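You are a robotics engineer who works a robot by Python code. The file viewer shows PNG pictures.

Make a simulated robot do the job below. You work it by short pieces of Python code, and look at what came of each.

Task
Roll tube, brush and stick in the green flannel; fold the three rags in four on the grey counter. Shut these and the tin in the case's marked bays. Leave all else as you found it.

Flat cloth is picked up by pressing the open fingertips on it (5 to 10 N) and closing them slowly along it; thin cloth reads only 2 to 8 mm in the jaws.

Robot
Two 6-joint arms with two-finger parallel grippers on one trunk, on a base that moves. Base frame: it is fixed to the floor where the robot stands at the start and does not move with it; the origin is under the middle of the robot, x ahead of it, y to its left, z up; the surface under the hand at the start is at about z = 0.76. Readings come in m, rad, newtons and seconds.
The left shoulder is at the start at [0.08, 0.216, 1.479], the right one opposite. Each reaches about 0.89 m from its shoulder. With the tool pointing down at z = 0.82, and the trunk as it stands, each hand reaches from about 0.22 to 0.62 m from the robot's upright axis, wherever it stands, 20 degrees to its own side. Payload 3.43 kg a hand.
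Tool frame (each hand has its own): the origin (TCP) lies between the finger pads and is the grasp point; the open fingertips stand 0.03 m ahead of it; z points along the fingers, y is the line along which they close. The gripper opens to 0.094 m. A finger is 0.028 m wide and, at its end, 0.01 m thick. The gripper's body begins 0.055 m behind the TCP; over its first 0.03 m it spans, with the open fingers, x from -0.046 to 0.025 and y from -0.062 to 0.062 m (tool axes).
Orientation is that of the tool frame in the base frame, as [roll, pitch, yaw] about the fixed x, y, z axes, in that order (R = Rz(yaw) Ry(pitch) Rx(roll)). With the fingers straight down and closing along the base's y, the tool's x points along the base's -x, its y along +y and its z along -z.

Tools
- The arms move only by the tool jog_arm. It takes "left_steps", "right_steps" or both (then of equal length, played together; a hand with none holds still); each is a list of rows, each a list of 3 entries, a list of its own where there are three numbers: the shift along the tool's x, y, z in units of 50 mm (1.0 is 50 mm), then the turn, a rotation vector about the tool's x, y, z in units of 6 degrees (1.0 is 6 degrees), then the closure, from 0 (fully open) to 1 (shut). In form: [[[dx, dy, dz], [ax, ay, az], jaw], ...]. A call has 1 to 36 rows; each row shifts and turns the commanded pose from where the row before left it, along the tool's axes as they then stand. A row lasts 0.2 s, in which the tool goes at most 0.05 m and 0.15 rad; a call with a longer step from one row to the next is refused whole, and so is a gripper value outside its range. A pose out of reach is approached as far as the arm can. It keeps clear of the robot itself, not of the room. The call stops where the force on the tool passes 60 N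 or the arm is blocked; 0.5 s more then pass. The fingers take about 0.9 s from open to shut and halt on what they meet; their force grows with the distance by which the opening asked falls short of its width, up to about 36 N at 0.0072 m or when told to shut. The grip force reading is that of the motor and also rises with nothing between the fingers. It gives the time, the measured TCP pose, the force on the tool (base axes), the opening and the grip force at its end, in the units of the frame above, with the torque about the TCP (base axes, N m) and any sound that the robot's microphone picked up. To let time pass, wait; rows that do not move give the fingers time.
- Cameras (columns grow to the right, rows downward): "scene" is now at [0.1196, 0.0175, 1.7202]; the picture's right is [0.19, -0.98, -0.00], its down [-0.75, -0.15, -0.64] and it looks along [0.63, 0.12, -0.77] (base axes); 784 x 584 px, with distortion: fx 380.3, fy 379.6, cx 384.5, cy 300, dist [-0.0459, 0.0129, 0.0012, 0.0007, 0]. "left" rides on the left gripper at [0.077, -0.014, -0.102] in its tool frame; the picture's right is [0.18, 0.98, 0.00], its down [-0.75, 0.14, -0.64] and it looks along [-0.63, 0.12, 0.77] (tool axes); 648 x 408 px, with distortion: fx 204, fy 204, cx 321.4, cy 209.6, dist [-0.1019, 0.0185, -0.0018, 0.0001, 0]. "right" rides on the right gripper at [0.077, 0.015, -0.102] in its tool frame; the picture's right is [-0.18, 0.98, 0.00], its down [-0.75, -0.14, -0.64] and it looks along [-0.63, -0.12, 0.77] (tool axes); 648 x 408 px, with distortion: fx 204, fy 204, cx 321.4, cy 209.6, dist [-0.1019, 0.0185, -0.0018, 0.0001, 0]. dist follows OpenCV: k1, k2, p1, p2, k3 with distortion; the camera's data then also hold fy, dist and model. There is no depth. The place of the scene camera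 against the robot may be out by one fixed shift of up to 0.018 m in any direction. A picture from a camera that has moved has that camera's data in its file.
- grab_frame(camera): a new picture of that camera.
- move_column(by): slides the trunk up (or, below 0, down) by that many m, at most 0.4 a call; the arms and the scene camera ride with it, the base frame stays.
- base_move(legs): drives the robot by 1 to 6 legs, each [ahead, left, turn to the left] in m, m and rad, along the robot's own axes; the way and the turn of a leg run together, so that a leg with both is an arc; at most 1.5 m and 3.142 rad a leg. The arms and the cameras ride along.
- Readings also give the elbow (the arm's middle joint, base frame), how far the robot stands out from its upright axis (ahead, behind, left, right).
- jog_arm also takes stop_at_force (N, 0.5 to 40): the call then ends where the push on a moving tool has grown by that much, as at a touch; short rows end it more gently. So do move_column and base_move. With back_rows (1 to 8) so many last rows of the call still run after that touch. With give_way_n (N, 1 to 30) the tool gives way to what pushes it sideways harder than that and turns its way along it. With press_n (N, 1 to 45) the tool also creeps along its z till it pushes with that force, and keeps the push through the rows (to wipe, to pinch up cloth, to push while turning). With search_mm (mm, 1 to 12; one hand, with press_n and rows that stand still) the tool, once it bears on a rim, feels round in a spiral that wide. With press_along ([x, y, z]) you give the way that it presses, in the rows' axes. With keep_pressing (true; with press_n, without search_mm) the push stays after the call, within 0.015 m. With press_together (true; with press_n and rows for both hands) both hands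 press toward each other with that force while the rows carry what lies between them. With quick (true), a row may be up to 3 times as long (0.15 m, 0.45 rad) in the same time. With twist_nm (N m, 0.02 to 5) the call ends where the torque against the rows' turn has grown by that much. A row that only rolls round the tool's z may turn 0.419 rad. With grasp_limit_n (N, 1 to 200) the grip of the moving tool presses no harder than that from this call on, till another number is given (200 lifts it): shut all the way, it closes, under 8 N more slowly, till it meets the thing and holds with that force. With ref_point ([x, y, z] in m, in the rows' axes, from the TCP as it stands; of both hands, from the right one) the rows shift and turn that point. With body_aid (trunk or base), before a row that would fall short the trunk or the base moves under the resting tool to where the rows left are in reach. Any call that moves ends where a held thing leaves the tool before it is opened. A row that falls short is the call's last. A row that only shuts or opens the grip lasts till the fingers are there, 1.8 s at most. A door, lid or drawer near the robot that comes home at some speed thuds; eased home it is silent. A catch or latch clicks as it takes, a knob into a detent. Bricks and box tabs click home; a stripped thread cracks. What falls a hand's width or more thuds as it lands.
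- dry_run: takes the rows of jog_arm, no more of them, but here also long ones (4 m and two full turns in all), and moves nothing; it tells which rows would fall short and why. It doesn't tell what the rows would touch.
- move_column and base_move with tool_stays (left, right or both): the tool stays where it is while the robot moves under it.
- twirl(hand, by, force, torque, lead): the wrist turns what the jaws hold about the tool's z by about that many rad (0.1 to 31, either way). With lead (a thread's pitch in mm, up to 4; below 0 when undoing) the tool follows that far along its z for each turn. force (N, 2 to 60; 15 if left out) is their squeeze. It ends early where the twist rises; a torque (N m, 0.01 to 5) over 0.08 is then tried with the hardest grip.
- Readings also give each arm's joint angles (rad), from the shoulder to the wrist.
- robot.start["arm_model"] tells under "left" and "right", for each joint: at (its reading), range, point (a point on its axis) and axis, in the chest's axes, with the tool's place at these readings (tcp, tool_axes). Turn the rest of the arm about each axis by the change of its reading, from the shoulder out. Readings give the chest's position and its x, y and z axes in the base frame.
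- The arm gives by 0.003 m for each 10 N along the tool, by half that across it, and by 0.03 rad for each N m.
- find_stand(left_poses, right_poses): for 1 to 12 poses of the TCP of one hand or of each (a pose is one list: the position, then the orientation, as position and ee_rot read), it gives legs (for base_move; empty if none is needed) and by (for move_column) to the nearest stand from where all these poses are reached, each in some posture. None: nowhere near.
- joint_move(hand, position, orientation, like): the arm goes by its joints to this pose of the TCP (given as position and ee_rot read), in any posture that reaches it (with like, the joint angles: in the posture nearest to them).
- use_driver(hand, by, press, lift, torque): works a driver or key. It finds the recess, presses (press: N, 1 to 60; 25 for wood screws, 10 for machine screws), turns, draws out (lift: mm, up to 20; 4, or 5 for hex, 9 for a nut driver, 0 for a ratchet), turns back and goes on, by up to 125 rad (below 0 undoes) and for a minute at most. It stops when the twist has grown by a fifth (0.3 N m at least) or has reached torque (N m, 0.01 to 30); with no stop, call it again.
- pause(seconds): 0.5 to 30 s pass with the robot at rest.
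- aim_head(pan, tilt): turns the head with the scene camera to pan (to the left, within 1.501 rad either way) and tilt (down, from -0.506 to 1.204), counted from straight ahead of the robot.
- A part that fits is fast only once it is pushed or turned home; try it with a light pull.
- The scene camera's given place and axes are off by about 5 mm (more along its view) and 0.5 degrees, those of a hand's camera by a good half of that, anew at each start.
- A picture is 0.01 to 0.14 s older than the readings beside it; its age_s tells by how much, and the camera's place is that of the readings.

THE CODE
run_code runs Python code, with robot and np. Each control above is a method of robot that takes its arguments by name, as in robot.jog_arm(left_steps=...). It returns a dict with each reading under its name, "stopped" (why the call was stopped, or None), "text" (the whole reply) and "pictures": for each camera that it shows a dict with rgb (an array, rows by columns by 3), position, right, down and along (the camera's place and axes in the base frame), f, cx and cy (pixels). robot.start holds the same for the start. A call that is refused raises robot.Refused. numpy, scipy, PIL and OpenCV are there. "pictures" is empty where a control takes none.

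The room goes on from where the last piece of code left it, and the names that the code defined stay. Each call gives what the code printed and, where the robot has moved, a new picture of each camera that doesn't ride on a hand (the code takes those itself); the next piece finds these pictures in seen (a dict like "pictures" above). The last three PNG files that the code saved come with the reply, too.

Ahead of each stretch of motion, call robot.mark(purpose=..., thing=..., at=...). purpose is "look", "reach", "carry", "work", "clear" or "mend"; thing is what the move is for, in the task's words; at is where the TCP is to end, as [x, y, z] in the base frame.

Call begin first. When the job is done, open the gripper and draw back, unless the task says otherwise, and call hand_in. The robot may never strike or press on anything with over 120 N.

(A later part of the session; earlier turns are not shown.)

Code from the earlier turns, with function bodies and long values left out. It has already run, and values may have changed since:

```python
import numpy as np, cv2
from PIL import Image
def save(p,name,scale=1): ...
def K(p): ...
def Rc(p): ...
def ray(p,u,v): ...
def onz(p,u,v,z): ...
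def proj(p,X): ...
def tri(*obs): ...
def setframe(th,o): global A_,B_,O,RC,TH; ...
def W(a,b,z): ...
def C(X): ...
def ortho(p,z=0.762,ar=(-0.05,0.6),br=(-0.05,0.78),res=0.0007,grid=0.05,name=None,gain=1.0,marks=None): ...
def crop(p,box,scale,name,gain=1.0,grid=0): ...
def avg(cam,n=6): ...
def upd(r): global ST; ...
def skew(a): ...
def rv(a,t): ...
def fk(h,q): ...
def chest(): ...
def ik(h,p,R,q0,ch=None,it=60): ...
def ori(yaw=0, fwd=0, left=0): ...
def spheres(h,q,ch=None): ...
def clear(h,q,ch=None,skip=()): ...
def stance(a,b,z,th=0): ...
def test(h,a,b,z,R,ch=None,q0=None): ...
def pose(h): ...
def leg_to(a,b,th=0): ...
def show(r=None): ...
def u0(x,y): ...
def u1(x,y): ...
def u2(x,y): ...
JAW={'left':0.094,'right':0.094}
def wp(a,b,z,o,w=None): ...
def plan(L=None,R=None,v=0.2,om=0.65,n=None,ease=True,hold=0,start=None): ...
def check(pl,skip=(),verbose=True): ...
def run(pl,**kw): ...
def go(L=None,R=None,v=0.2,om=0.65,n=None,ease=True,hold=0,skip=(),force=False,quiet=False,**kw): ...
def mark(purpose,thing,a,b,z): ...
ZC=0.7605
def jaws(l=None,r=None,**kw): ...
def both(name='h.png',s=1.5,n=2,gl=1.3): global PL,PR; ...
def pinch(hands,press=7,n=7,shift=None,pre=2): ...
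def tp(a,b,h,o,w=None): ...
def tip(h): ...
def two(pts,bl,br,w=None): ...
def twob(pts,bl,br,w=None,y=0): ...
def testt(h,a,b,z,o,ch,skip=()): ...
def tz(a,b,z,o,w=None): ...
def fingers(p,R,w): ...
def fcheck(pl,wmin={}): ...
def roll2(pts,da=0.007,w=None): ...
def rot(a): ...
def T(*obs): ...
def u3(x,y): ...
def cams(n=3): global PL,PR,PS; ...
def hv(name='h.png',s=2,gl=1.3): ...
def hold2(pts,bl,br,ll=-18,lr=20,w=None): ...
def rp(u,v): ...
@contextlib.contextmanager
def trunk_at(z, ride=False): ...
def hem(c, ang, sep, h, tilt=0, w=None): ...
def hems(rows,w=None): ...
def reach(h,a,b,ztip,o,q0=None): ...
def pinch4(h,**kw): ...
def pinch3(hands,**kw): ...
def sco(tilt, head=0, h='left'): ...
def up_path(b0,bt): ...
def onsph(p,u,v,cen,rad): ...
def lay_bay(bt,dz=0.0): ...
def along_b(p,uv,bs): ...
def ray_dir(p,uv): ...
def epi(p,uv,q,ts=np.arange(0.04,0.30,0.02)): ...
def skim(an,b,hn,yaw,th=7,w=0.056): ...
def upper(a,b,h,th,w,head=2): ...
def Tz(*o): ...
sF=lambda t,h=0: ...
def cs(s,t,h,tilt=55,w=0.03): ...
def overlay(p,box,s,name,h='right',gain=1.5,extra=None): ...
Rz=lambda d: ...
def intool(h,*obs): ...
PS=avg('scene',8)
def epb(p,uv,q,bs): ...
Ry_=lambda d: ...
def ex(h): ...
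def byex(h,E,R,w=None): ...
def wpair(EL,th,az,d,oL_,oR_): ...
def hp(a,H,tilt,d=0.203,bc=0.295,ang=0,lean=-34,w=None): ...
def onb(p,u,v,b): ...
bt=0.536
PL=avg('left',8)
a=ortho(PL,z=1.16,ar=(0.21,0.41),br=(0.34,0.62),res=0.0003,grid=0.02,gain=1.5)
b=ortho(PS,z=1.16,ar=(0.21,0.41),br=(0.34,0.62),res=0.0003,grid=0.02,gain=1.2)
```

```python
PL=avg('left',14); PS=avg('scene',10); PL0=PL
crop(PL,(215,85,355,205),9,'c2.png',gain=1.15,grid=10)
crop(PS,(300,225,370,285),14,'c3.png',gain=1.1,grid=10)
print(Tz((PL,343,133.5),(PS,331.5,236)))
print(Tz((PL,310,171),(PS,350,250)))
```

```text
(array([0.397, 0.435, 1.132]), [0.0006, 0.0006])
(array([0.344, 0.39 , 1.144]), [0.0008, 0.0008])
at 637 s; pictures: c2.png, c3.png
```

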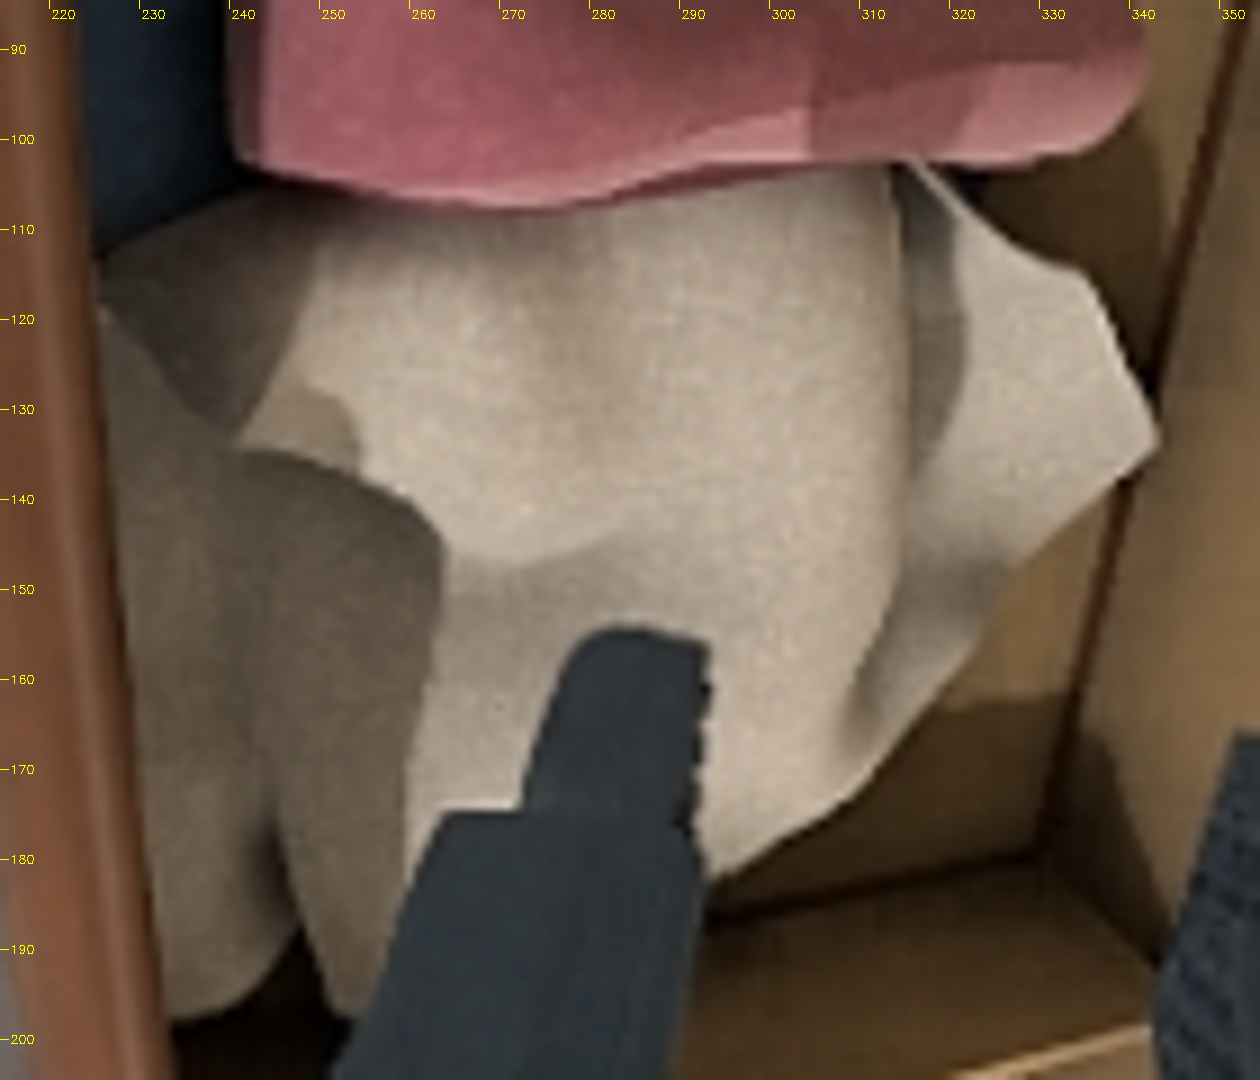

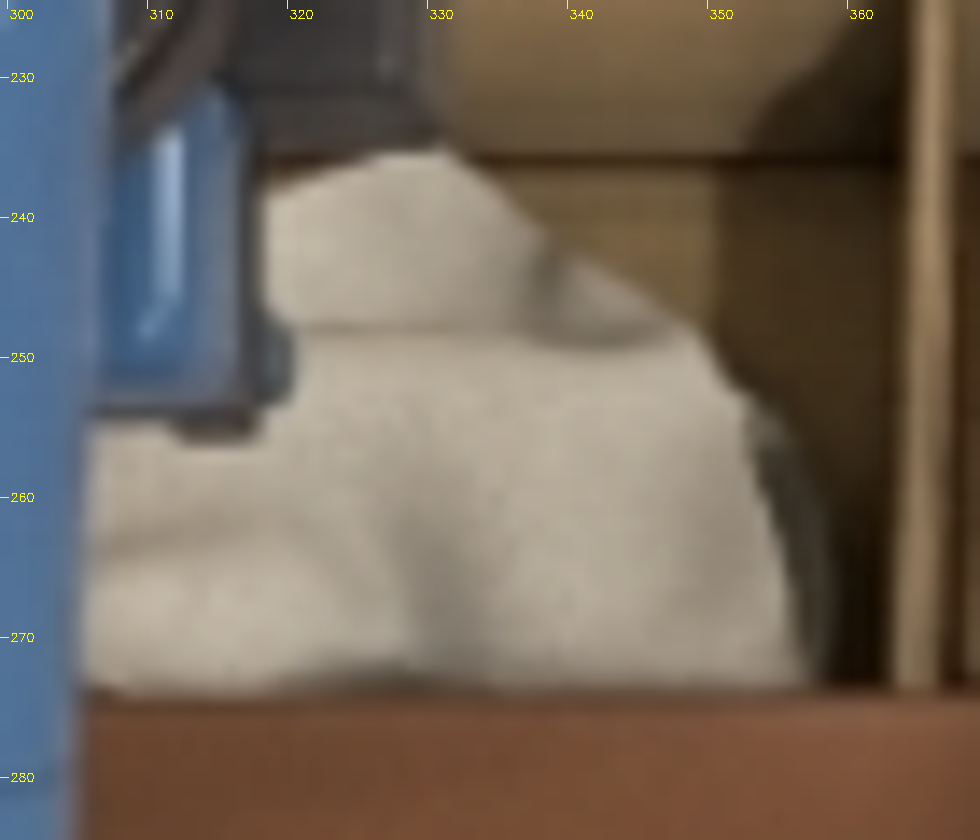

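```python
a=ortho(PL,z=1.140,ar=(0.29,0.41),br=(0.36,0.52),res=0.0002,grid=0.01,gain=1.2)
b=ortho(PS,z=1.140,ar=(0.29,0.41),br=(0.36,0.52),res=0.0002,grid=0.01,gain=1.1)
Image.fromarray(np.vstack([a,b])).save('o.png')
ch=stance(-0.3275,0.316,1.503)
for t in (12,15,18,21): print(t,testt('left',0.365,0.435,1.142,(0,t,0),ch))
```

```text
12 ('ok ', (0.037, 'cam-cfront'), [-0.17, 0.74, 1.3, -0.04, -1.83, 0.16])
15 ('ok ', (0.03, 'cam-cfront'), [-0.17, 0.71, 1.36, -0.05, -1.81, 0.16])
18 ('ok ', (0.022, 'cam-cfront'), [-0.18, 0.67, 1.41, -0.06, -1.77, 0.16])
21 ('ok ', (0.015, 'cam-cfront'), [-0.18, 0.63, 1.47, -0.07, -1.74, 0.16])
at 637 s; pictures: o.png
```

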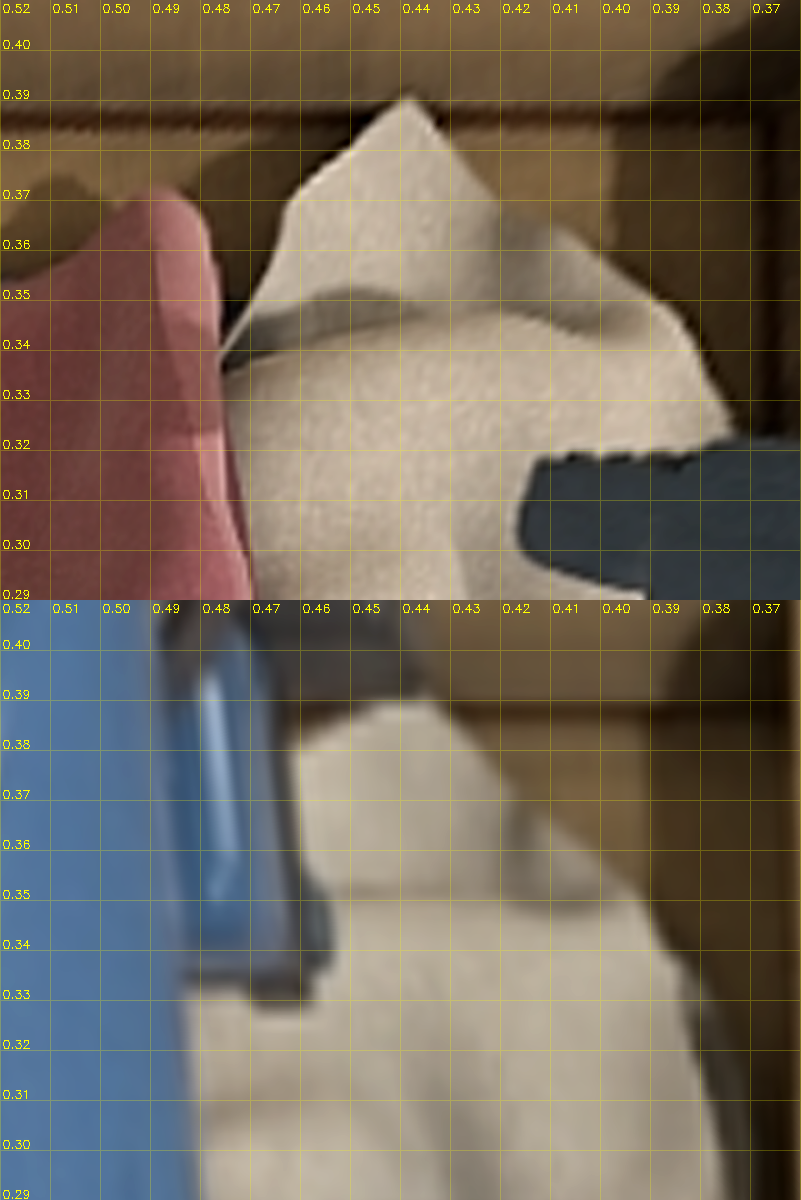

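```python
Lw=[tz(0.33,0.44,1.228,ori(-48,27,0),0.036),tz(0.360,0.439,1.19,ori(-10,18,0),0.035),tz(0.365,0.439,1.158,ori(0,11,0),0.035)]
pl=plan(L=Lw,v=0.1,om=0.7); ok=check(pl)
r1=robot.dry_run(left_steps=pl['left']['rows']); print(r1['text'][:300])
if ok and 'every row' in r1['text']:
    mark('mend','white rag',0.359,0.439,1.187)
    run(pl); show()
    cams(8)
    overlay(PL,(230,100,410,260),6,'c2.png',h='left',gain=1.2)
    Image.fromarray(np.clip(PL['rgb']*1.3,0,255).astype(np.uint8)).resize((1296,816),Image.BICUBIC).save('c.png')
```

```text
left rows 13 ikerr 0.0000@12 clear (0.055, 'cam-cfront', 13) dq 0.14 qend [-0.16  0.77  1.3  -0.03 -1.88  0.15]
arm-arm (0.3, 'upper', 'upper', 3)
every row is in reach
t=639.7 stopped=None
 left C=[0.3587 0.439  1.187 ] w=0.0360 gf=0.0 F=[-1.4  1.2  2.3]
 right C=[0.0522 0.0799 0.8979] w=0.0348 gf=0.1 F=[-2.5 -0.1 -1.1]
 chest [-0.328  0.316  1.503]
 left joints allow a turn about the tool's z of: [3.142, -2.793]
at 640 s; pictures: scene, c2.png, c.png
```

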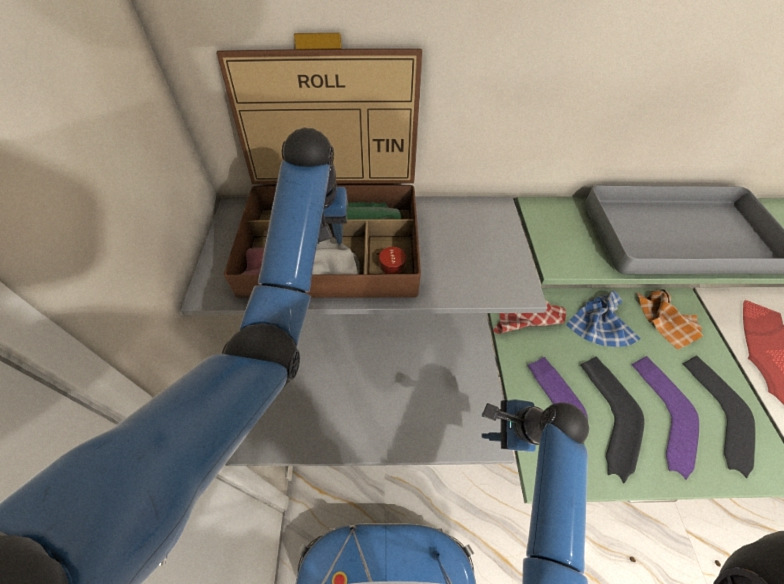

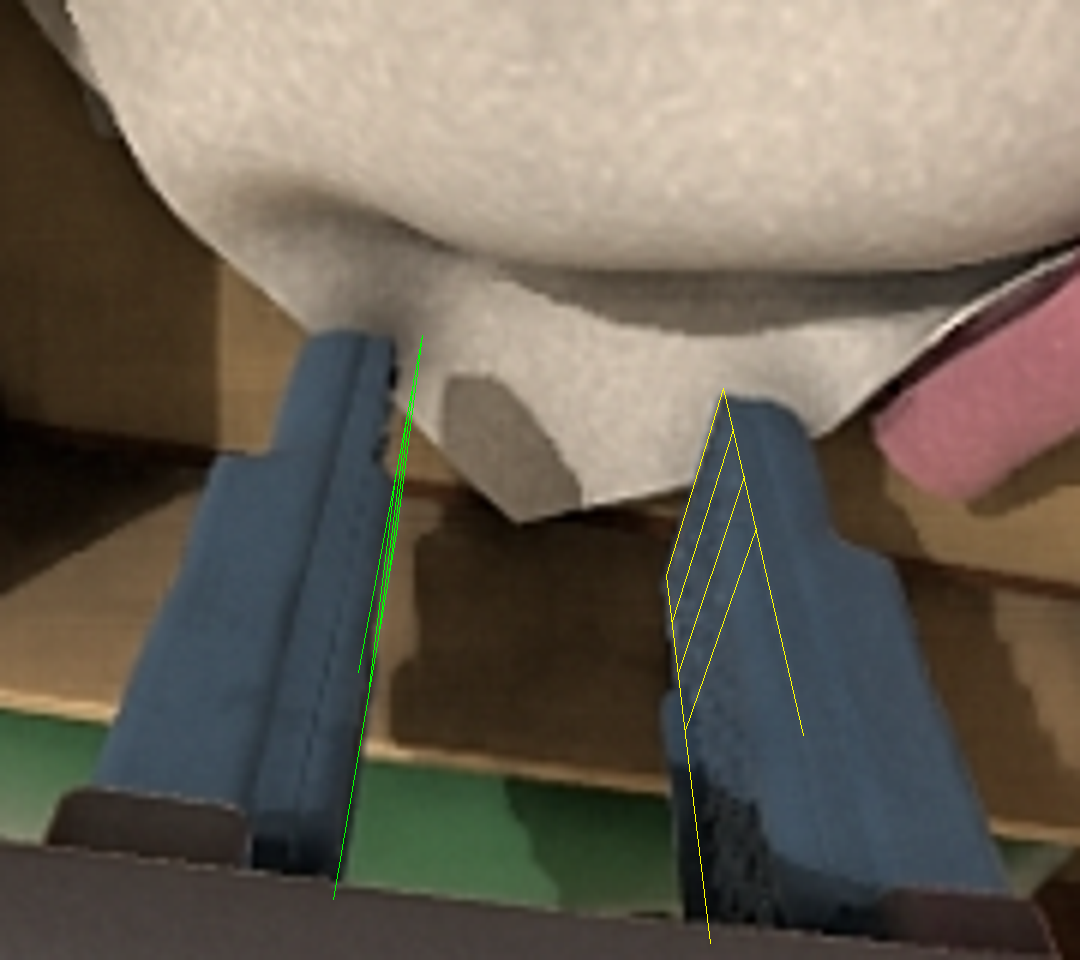

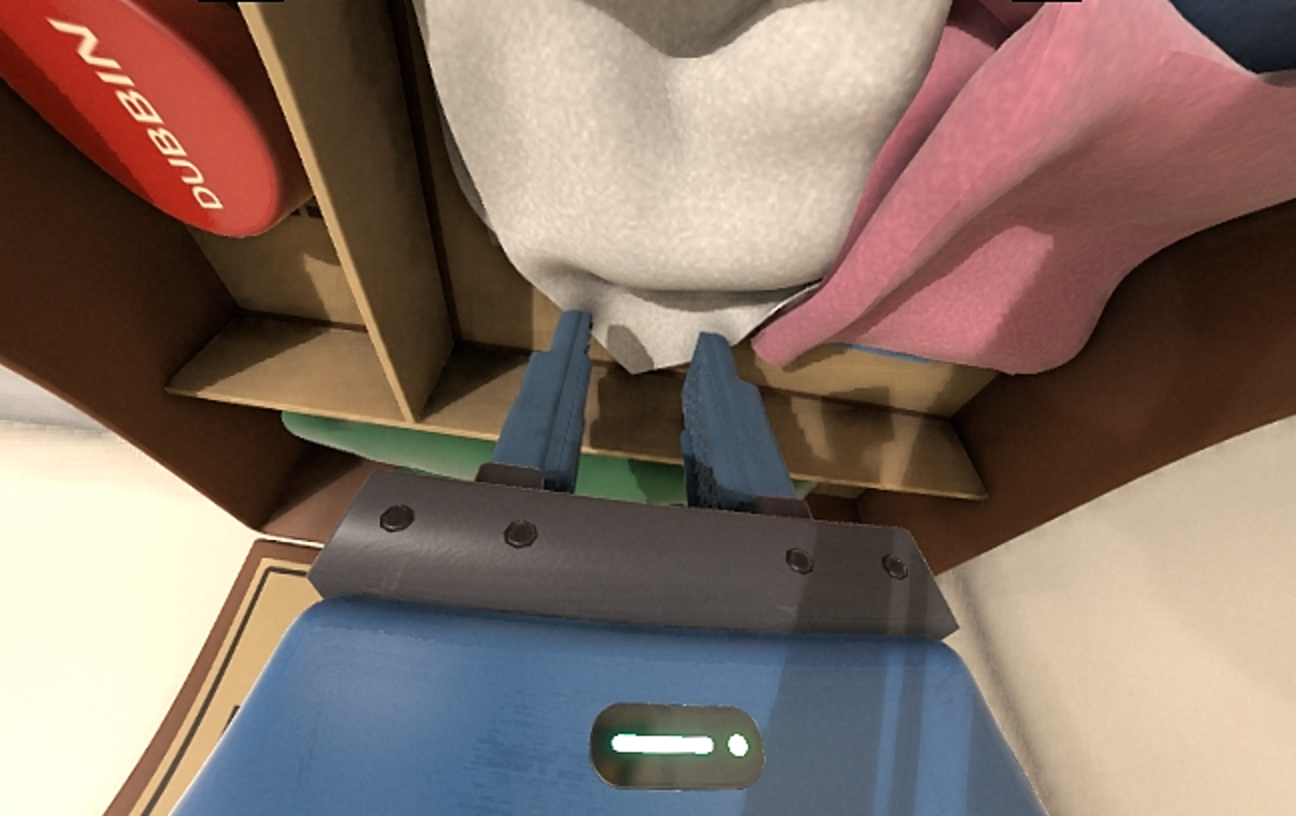

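```python
mark('mend','white rag',0.359,0.44,1.169)
go(L=[tz(0.365,0.44,1.142,ori(0,10,0),0.035)],v=0.05,quiet=True,stop_at_force=12)
z=[0,0,0]
r=robot.jog_arm(left_steps=[[z,z,1-0.035/0.094]]*2,press_n=6); upd(r); show(r); print(tip('left')+[0,0,ZC])
r=pinch4('left',press=6,n=4,pre=1,wend=0.016,dy=0.0)
PL=avg('left',6)
crop(PL,(230,80,410,240),6,'c2.png',gain=1.2)
```

```text
t=642.0 stopped=None
 left C=[0.3606 0.4395 1.1698] w=0.0350 gf=0.0 F=[-0.2  2.   2.8]
 right C=[0.0522 0.0799 0.898 ] w=0.0348 gf=0.0 F=[-2.5 -0.2 -1.2]
 chest [-0.328  0.316  1.503]
 left joints allow a turn about the tool's z of: [3.142, -2.793]
[0.3658 0.4397 1.1403]
t=645.0 stopped=None
 left C=[0.3606 0.4396 1.1687] w=0.0017 gf=36.1 F=[-0.7  1.4  6. ]
 right C=[0.0518 0.0798 0.8981] w=0.0348 gf=0.1 F=[-2.5 -0.2 -1.2]
 chest [-0.328  0.316  1.503]
 left joints allow a turn about the tool's z of: [3.142, -2.793]
at 645 s; pictures: scene, c2.png
```

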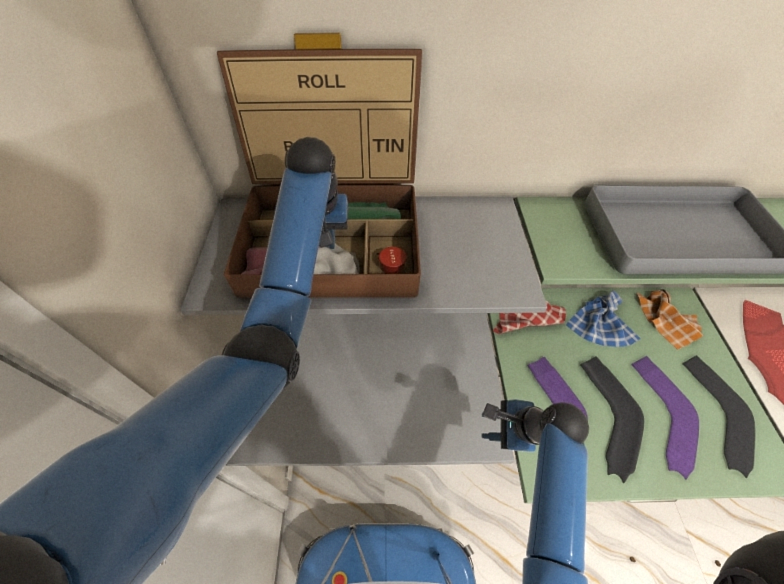

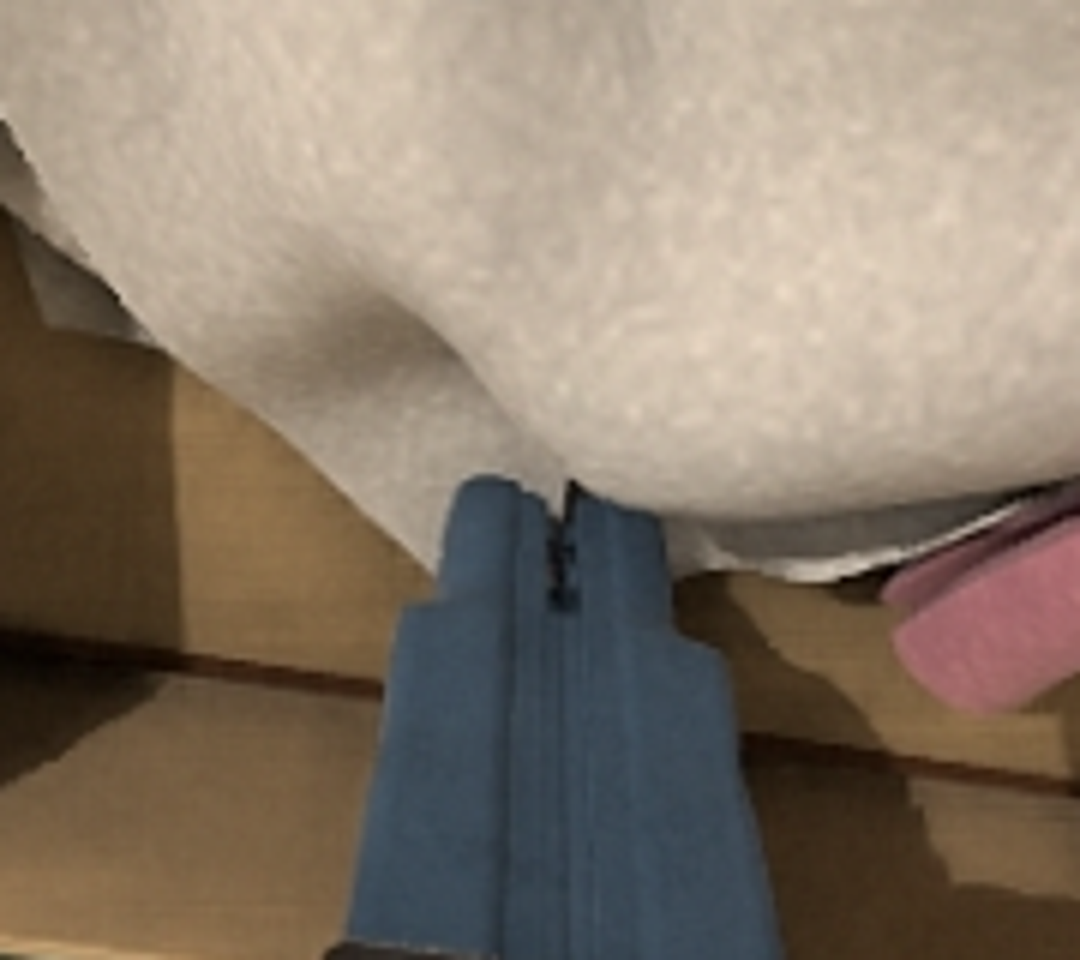

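```python
assert JAW['left']==0.0
Lw=[tz(0.362,0.435,1.18,ori(0,16,0)),tz(0.345,0.418,1.25,ori(0,31,0)),tz(0.32,0.405,1.32,ori(0,47,0))]
pl=plan(L=Lw,v=0.1,om=0.5,hold=1); ok=check(pl)
r1=robot.dry_run(left_steps=pl['left']['rows']); print(r1['text'][:300])
if ok and 'every row' in r1['text']:
    mark('mend','white rag',0.298,0.405,1.34)
    run(pl); show()
    cams(5)
    Image.fromarray(np.clip(PL['rgb']*1.2,0,255).astype(np.uint8)).resize((1296,816),Image.BICUBIC).save('c.png')
    crop(PS,(220,170,420,300),6,'c3.png',gain=1.2,grid=20)
```

```text
left rows 12 ikerr 0.0001@11 clear (0.04, 'cam-cfront', 0) dq 0.10 qend [-0.31  0.58  2.05 -0.23 -1.83  0.15]
arm-arm (0.29, 'upper', 'upper', 11)
every row is in reach
t=647.5 stopped=None
 left C=[0.2987 0.4053 1.3388] w=0.0017 gf=36.0 F=[-0.5  0.8  1.2]
 right C=[0.0521 0.0798 0.898 ] w=0.0348 gf=0.1 F=[-1.6 -0.8 -2.9]
 chest [-0.328  0.316  1.503]
 left joints allow a turn about the tool's z of: [3.142, -2.793]
at 648 s; pictures: scene, c.png, c3.png
```

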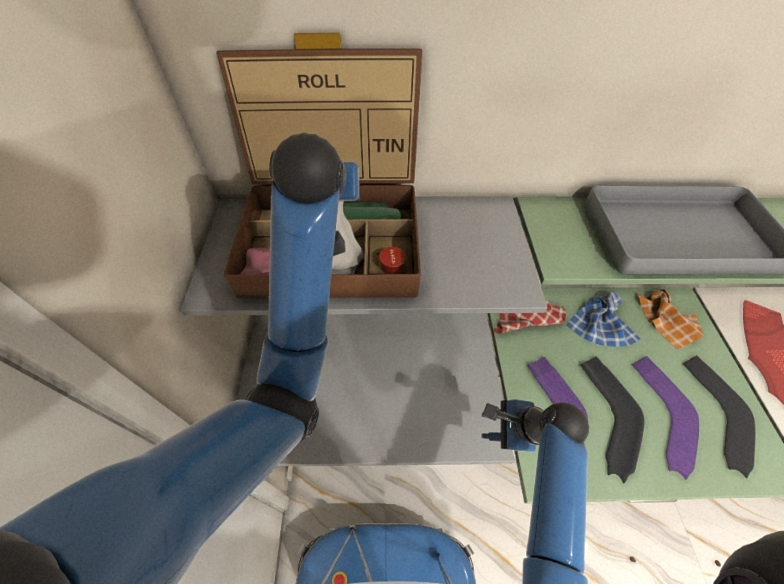

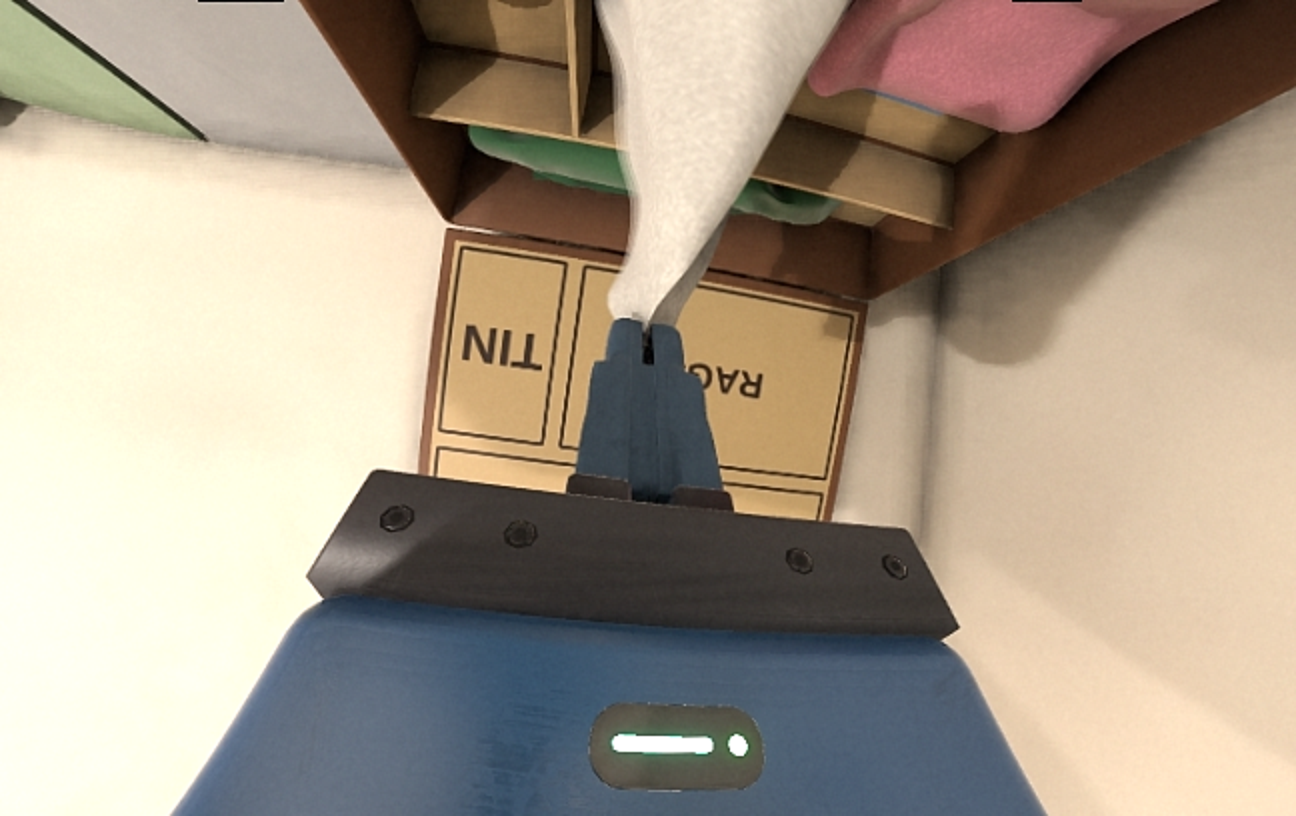

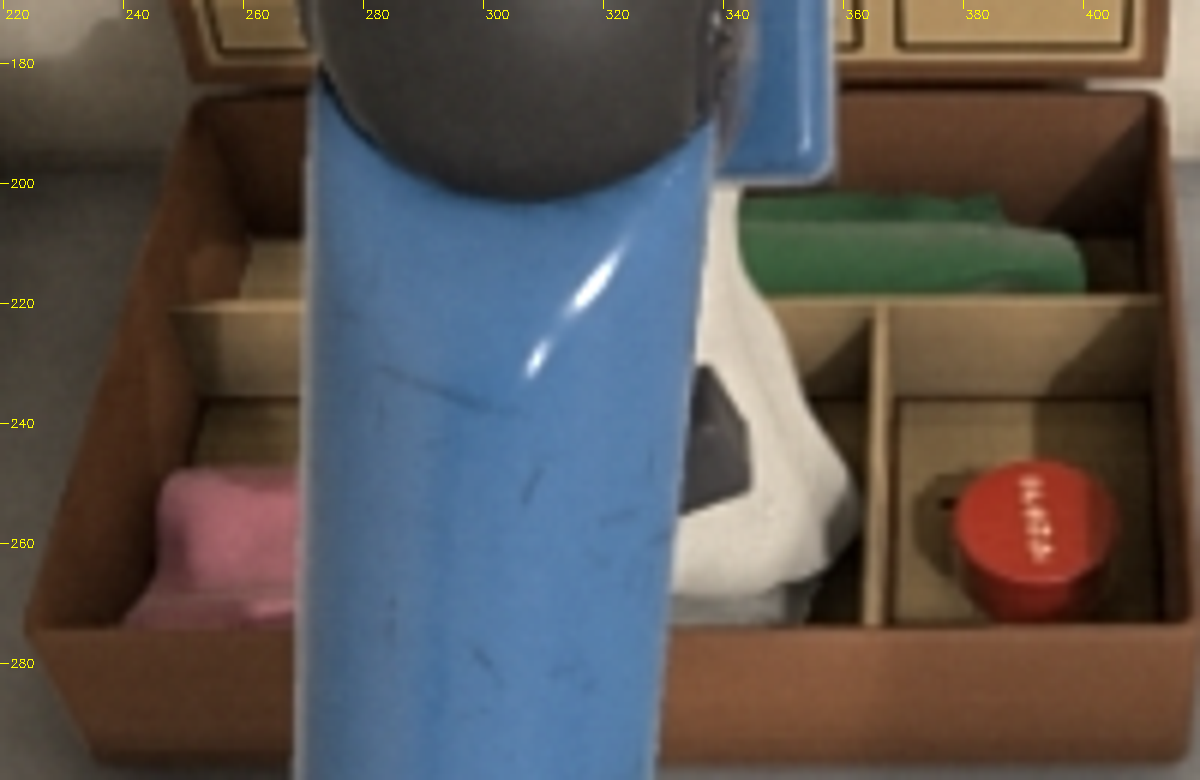

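```python
o0=lambda t,hd=0,yaw=0: Rz(hd)@ori(yaw,t,0)
Lw=[tz(0.315,0.39,1.385,o0(60,-3))]
Lw2=[tz(0.27,0.355,1.385,o0(62,-9)),tz(0.21,0.335,1.345,o0(57,-13)),tz(0.14,0.33,1.262,o0(50,-13)),tz(0.108,0.365,1.15,o0(34,-4)),tp(0.095,0.385,0.345,o0(22,0))]
pl=plan(L=Lw+Lw2,v=0.14,om=0.5,hold=1); ok=check(pl)
r1=robot.dry_run(left_steps=pl['left']['rows']); print(r1['text'][:300])
if ok and 'every row' in r1['text']:
    mark('mend','white rag',0.25,0.36,1.40)
    go(L=Lw+Lw2[:1],v=0.1,om=0.5,hold=1)
    cams(5)
    Image.fromarray(np.clip(PL['rgb']*1.2,0,255).astype(np.uint8)).resize((1296,816),Image.BICUBIC).save('c.png')
    crop(PS,(220,170,420,300),6,'c3.png',gain=1.2,grid=20)
```

```text
left rows 19 ikerr 0.0000@9 clear (0.111, 'upper-handle', 16) dq 0.07 qend [-0.52 -0.01  2.31 -0.2  -1.95  0.41]
arm-arm (0.236, 'body', 'cam', 18)
every row is in reach
left rows 8 ikerr 0.0000@2 clear (0.123, 'upper-lwall', 0) dq 0.05 qend [-0.43  0.51  2.31 -0.25 -1.75  0.09]
arm-arm (0.274, 'upper', 'upper', 7)
t=650.0 stopped=None
 left C=[0.2437 0.3595 1.3987] w=0.0017 gf=35.8 F=[ 1.1 -1.   3.6]
 right C=[0.0524 0.08   0.8979] w=0.0348 gf=0.0 F=[-1.6 -0.7 -2.8]
 chest [-0.327  0.317  1.503]
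 left joints allow a turn about the tool's z of: [2.967, -2.793]
at 650 s; pictures: scene, c.png, c3.png
```

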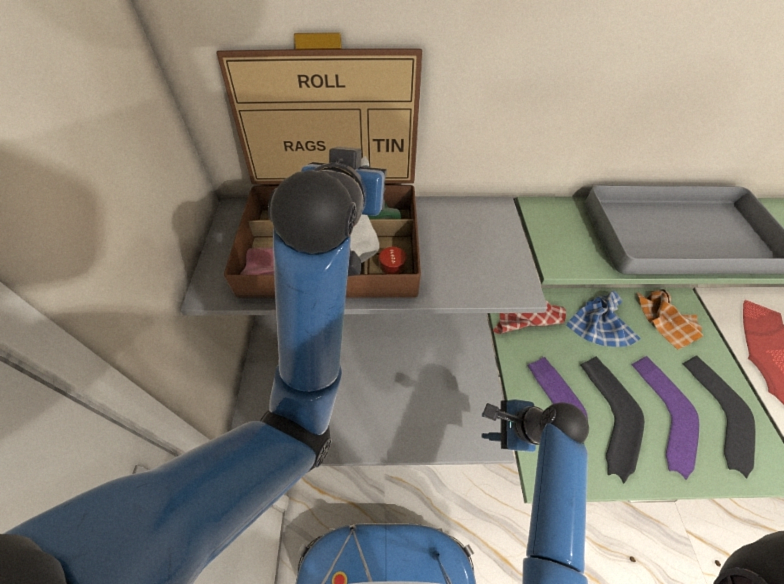

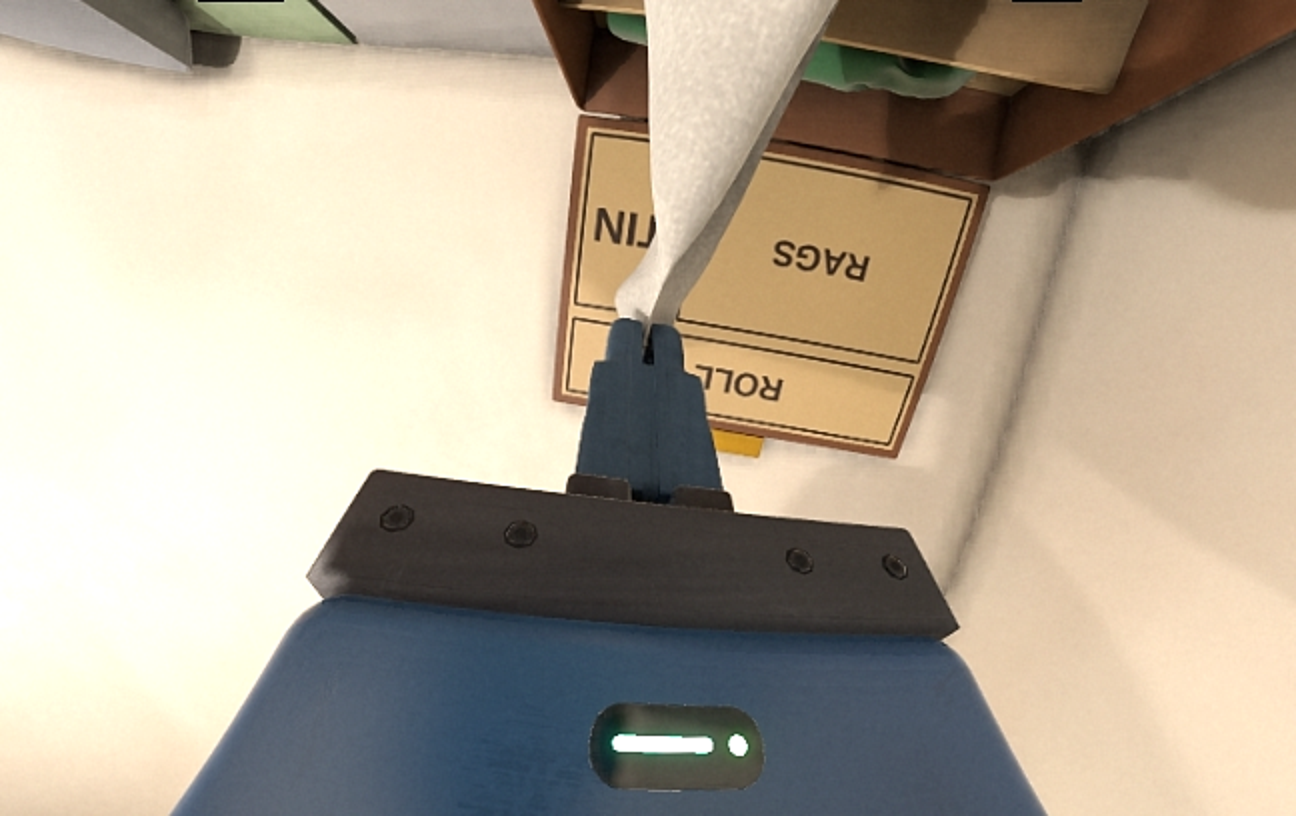

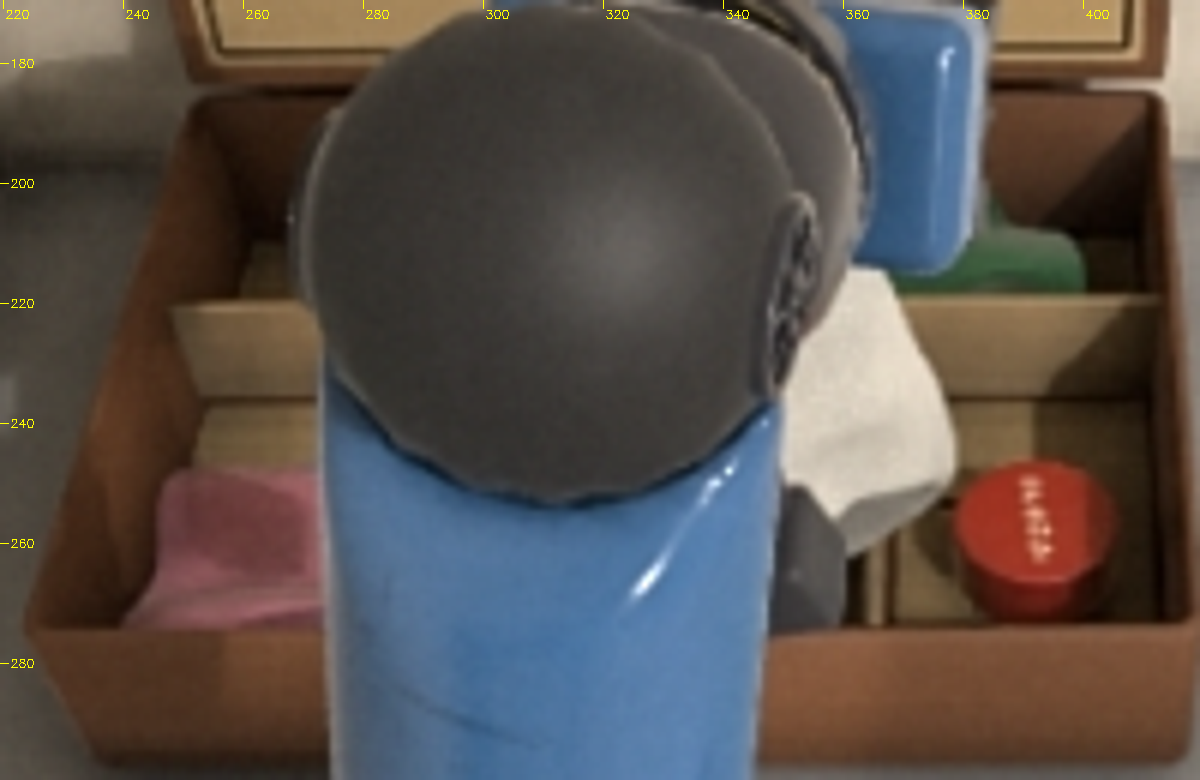

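```python
cands={
'A':[tz(0.245,0.30,1.455,o0(75,-20)),tz(0.16,0.22,1.45,o0(76,-37)),tz(0.095,0.19,1.36,o0(66,-42)),tz(0.085,0.25,1.21,o0(44,-30)),tp(0.09,0.36,0.345,o0(24,-8))],
'B':[tz(0.245,0.30,1.455,o0(75,-20)),tz(0.16,0.22,1.45,o0(73,-28)),tz(0.10,0.19,1.36,o0(62,-30)),tz(0.085,0.25,1.21,o0(42,-22)),tp(0.09,0.36,0.345,o0(24,-6))],
'C':[tz(0.25,0.29,1.455,o0(72,-14)),tz(0.17,0.19,1.45,o0(72,-24)),tz(0.10,0.16,1.36,o0(60,-28)),tz(0.085,0.23,1.21,o0(42,-22)),tp(0.09,0.36,0.345,o0(24,-6))]}
for k,v_ in cands.items():
    pl=plan(L=v_,v=0.18,om=0.55,hold=1); print(k); check(pl)
    print(robot.dry_run(left_steps=pl['left']['rows'])['text'][:250])
```

```text
A
left rows 20 ikerr 0.0000@8 clear (0.11, 'upper-handle', 18) dq 0.09 qend [-0.58 -0.03  2.31 -0.18 -1.9   0.35]
arm-arm (0.186, 'fore', 'upper', 11)
every row is in reach
B
left rows 20 ikerr 0.0000@5 clear (0.111, 'upper-handle', 19) dq 0.09 qend [-0.59 -0.02  2.31 -0.2  -1.9   0.38]
arm-arm (0.15, 'fore', 'upper', 10)
every row is in reach
C
left rows 20 ikerr 0.0000@17 clear (0.111, 'upper-handle', 19) dq 0.09 qend [-0.59 -0.02  2.31 -0.2  -1.9   0.38]
arm-arm (0.123, 'fore', 'upper', 9)
left hand would fall short: row 9, 10 (row 9: the arm would meet the robot's body; short by 0.027 m and 0.052 rad; another posture of the arm reaches the last pose; with body_aid the robot looks for a place from which the rows are in reach)
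at 650 s; pictures: scene
```

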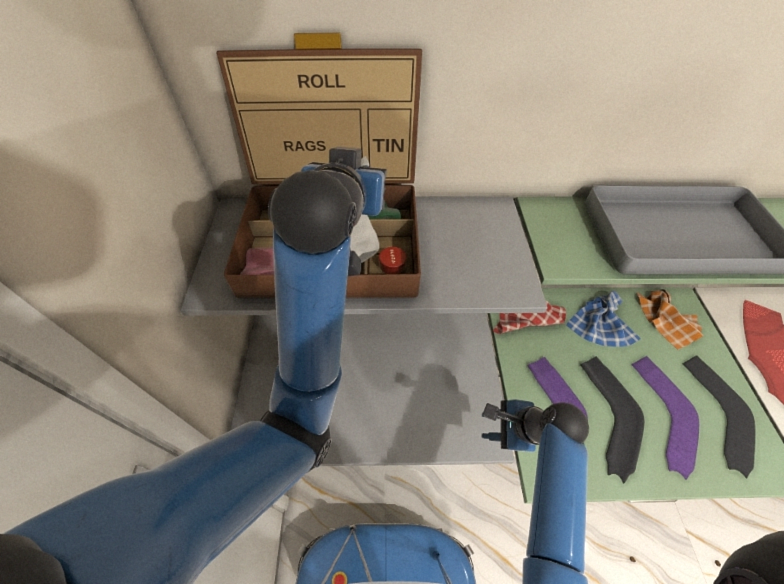

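```python
mark('mend','white rag',0.075,0.21,1.37)
go(L=cands['A'][:3],v=0.15,om=0.5,hold=1)
cams(5)
Image.fromarray(np.clip(PS['rgb']*1.1,0,255).astype(np.uint8)).resize((1568,1168),Image.BICUBIC).save('s.png')
hv('h.png',1.5)
```

```text
left rows 13 ikerr 0.0000@10 clear (0.123, 'upper-lwall', 0) dq 0.07 qend [-0.83  0.28  2.54 -0.08 -1.67  0.03]
arm-arm (0.188, 'body', 'upper', 12)
t=652.9 stopped=None
 left C=[0.0739 0.2079 1.3723] w=0.0017 gf=36.0 F=[-0.7  1.1  4.1]
 right C=[0.0522 0.08   0.898 ] w=0.0348 gf=0.0 F=[-1.6 -0.7 -2.8]
 chest [-0.328  0.317  1.503]
 left joints allow a turn about the tool's z of: [2.967, -2.967]
at 653 s; pictures: scene, s.png, h.png
```

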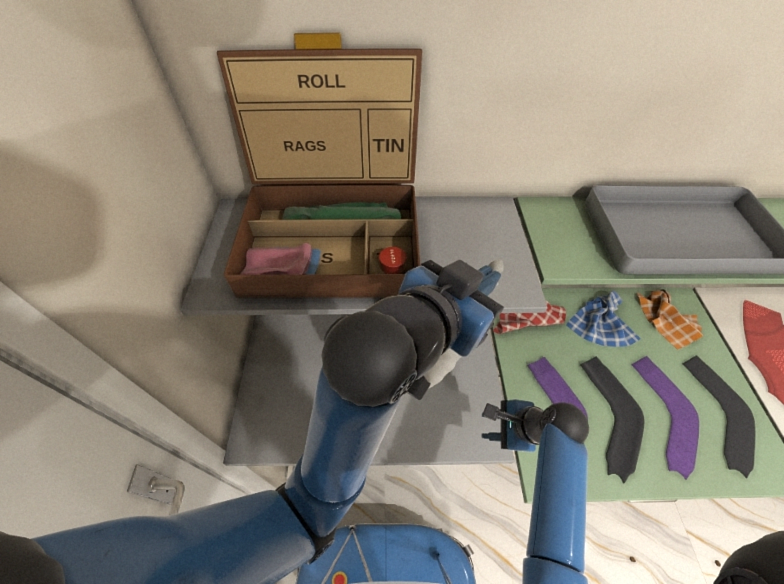

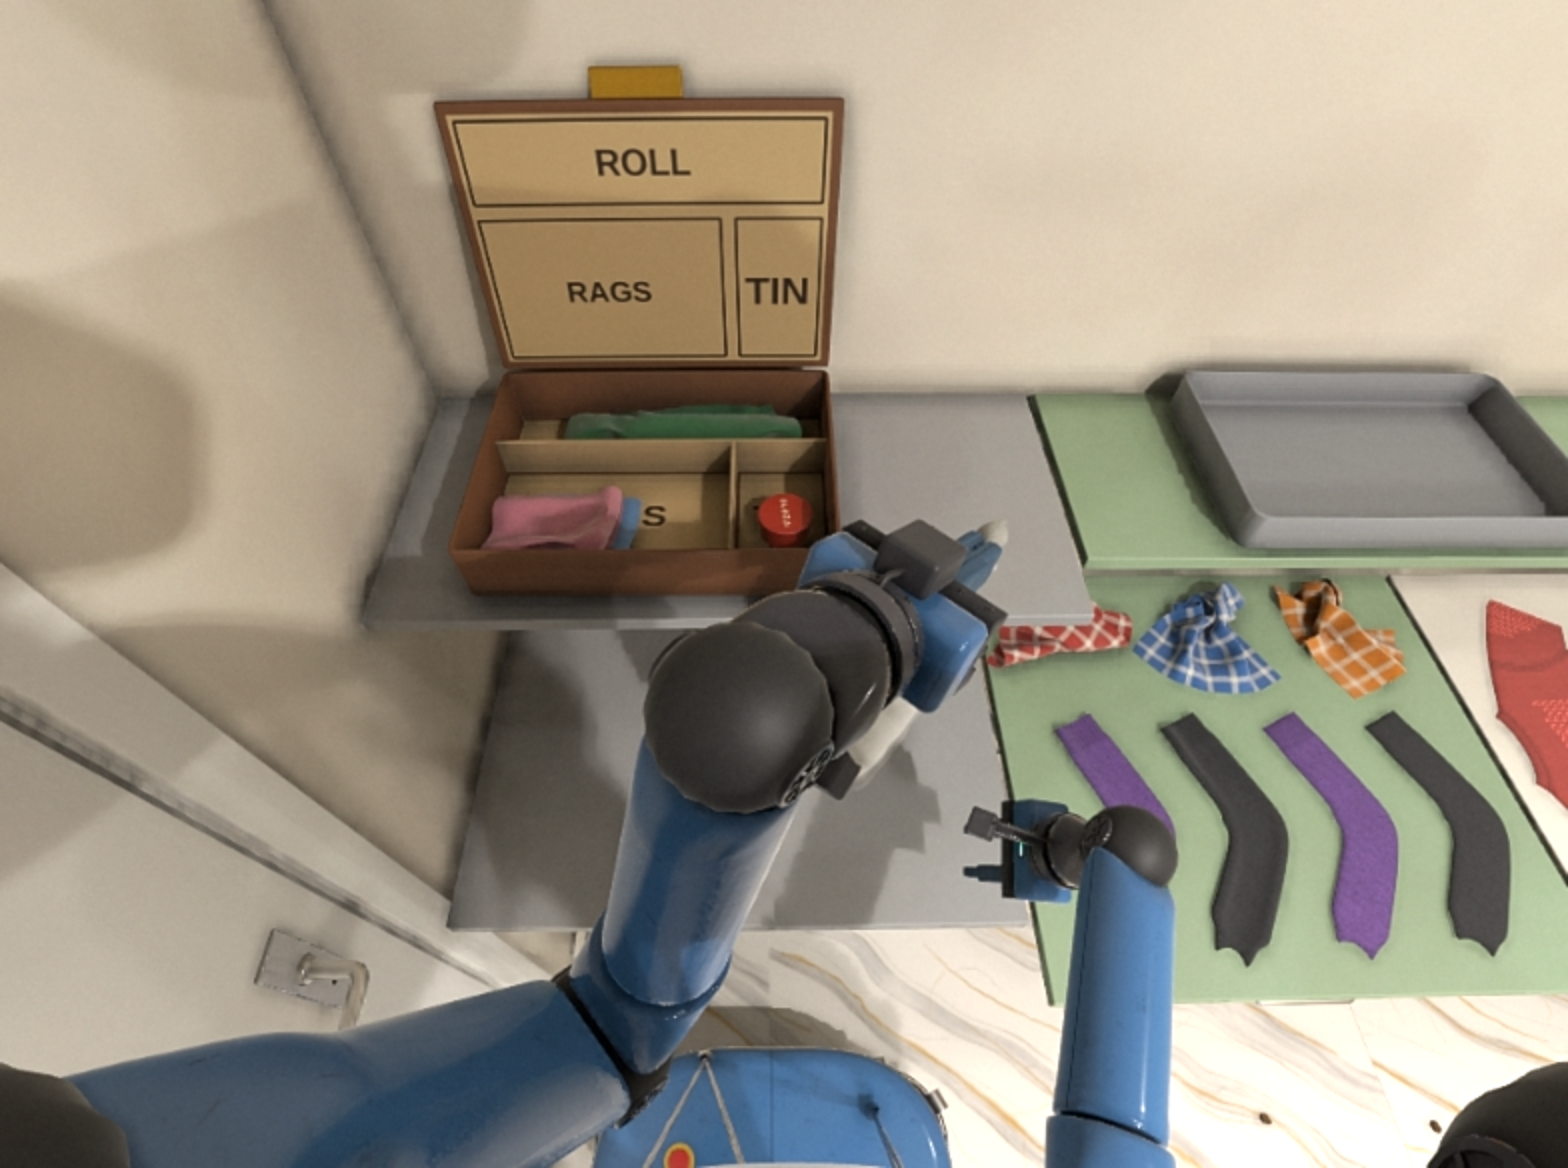

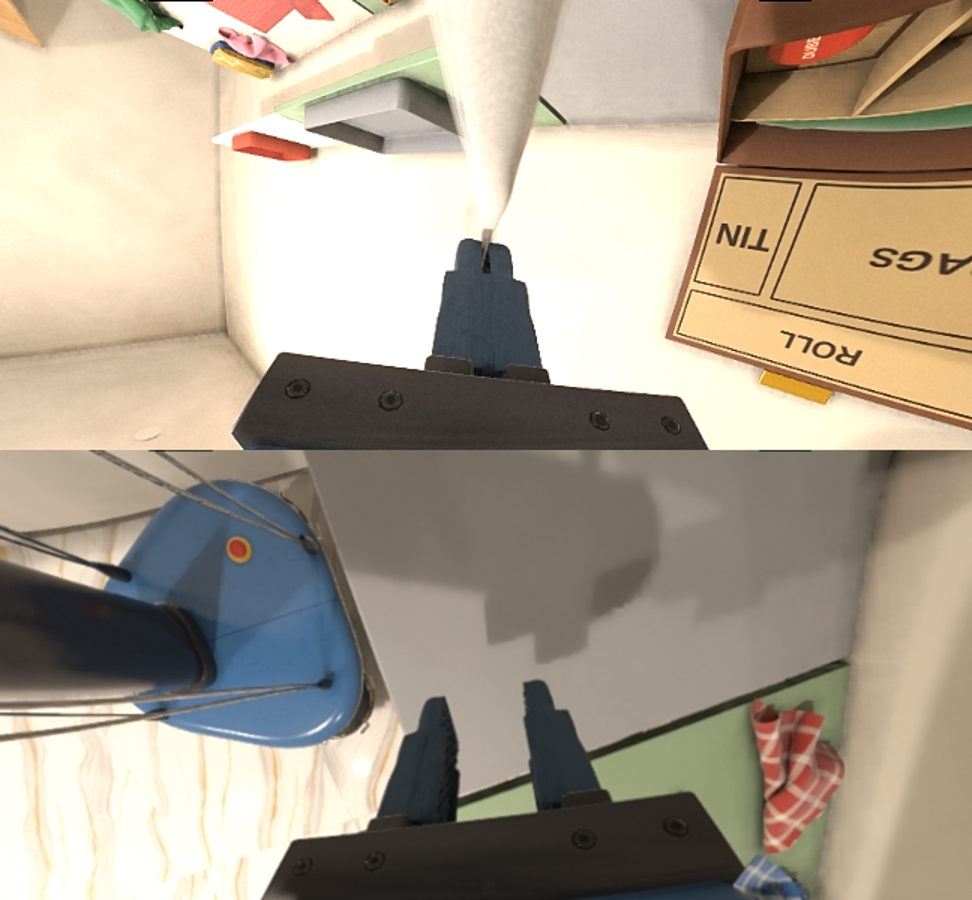

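```python
PSbay=PS
mark('mend','white rag',0.078,0.37,ZC+0.372)
go(L=[tz(0.085,0.26,1.21,o0(44,-30)),tp(0.09,0.37,0.345,o0(23,-8))],R=[tp(0.07,0.10,0.135,ori(-90,10,42),0.036),tp(0.085,0.18,0.175,ori(-90,0,72),0.036)],v=0.17,om=0.55,hold=2)
cams(6)
hv('h.png',2)
crop(PS,(280,320,480,480),5,'c3.png',gain=1.2,grid=20)
crop(PSbay,(225,215,345,285),10,'c2.png',gain=1.4,grid=10)
```

```text
left rows 13 ikerr 0.0000@2 clear (0.109, 'upper-handle', 10) dq 0.06 qend [-0.55 -0.03  2.32 -0.16 -1.92  0.32]
right rows 13 ikerr 0.0000@6 clear (0.085, 'cam-shelf', 11) dq 0.08 qend [ 0.41  0.1   1.14  1.13 -1.83  1.11]
arm-arm (0.187, 'body', 'upper', 0)
t=656.2 stopped=None
 left C=[0.078  0.3714 1.1332] w=0.0017 gf=36.0 F=[-1.3 -0.5  2.6]
 right C=[0.0845 0.1511 0.9448] w=0.0348 gf=0.0 F=[-2.9 -2.4 -3. ]
 chest [-0.328  0.316  1.503]
 left joints allow a turn about the tool's z of: [3.316, -2.618]
 right joints allow a turn about the tool's z of: [1.745, -4.014]
at 657 s; pictures: scene, h.png, c3.png, c2.png
```

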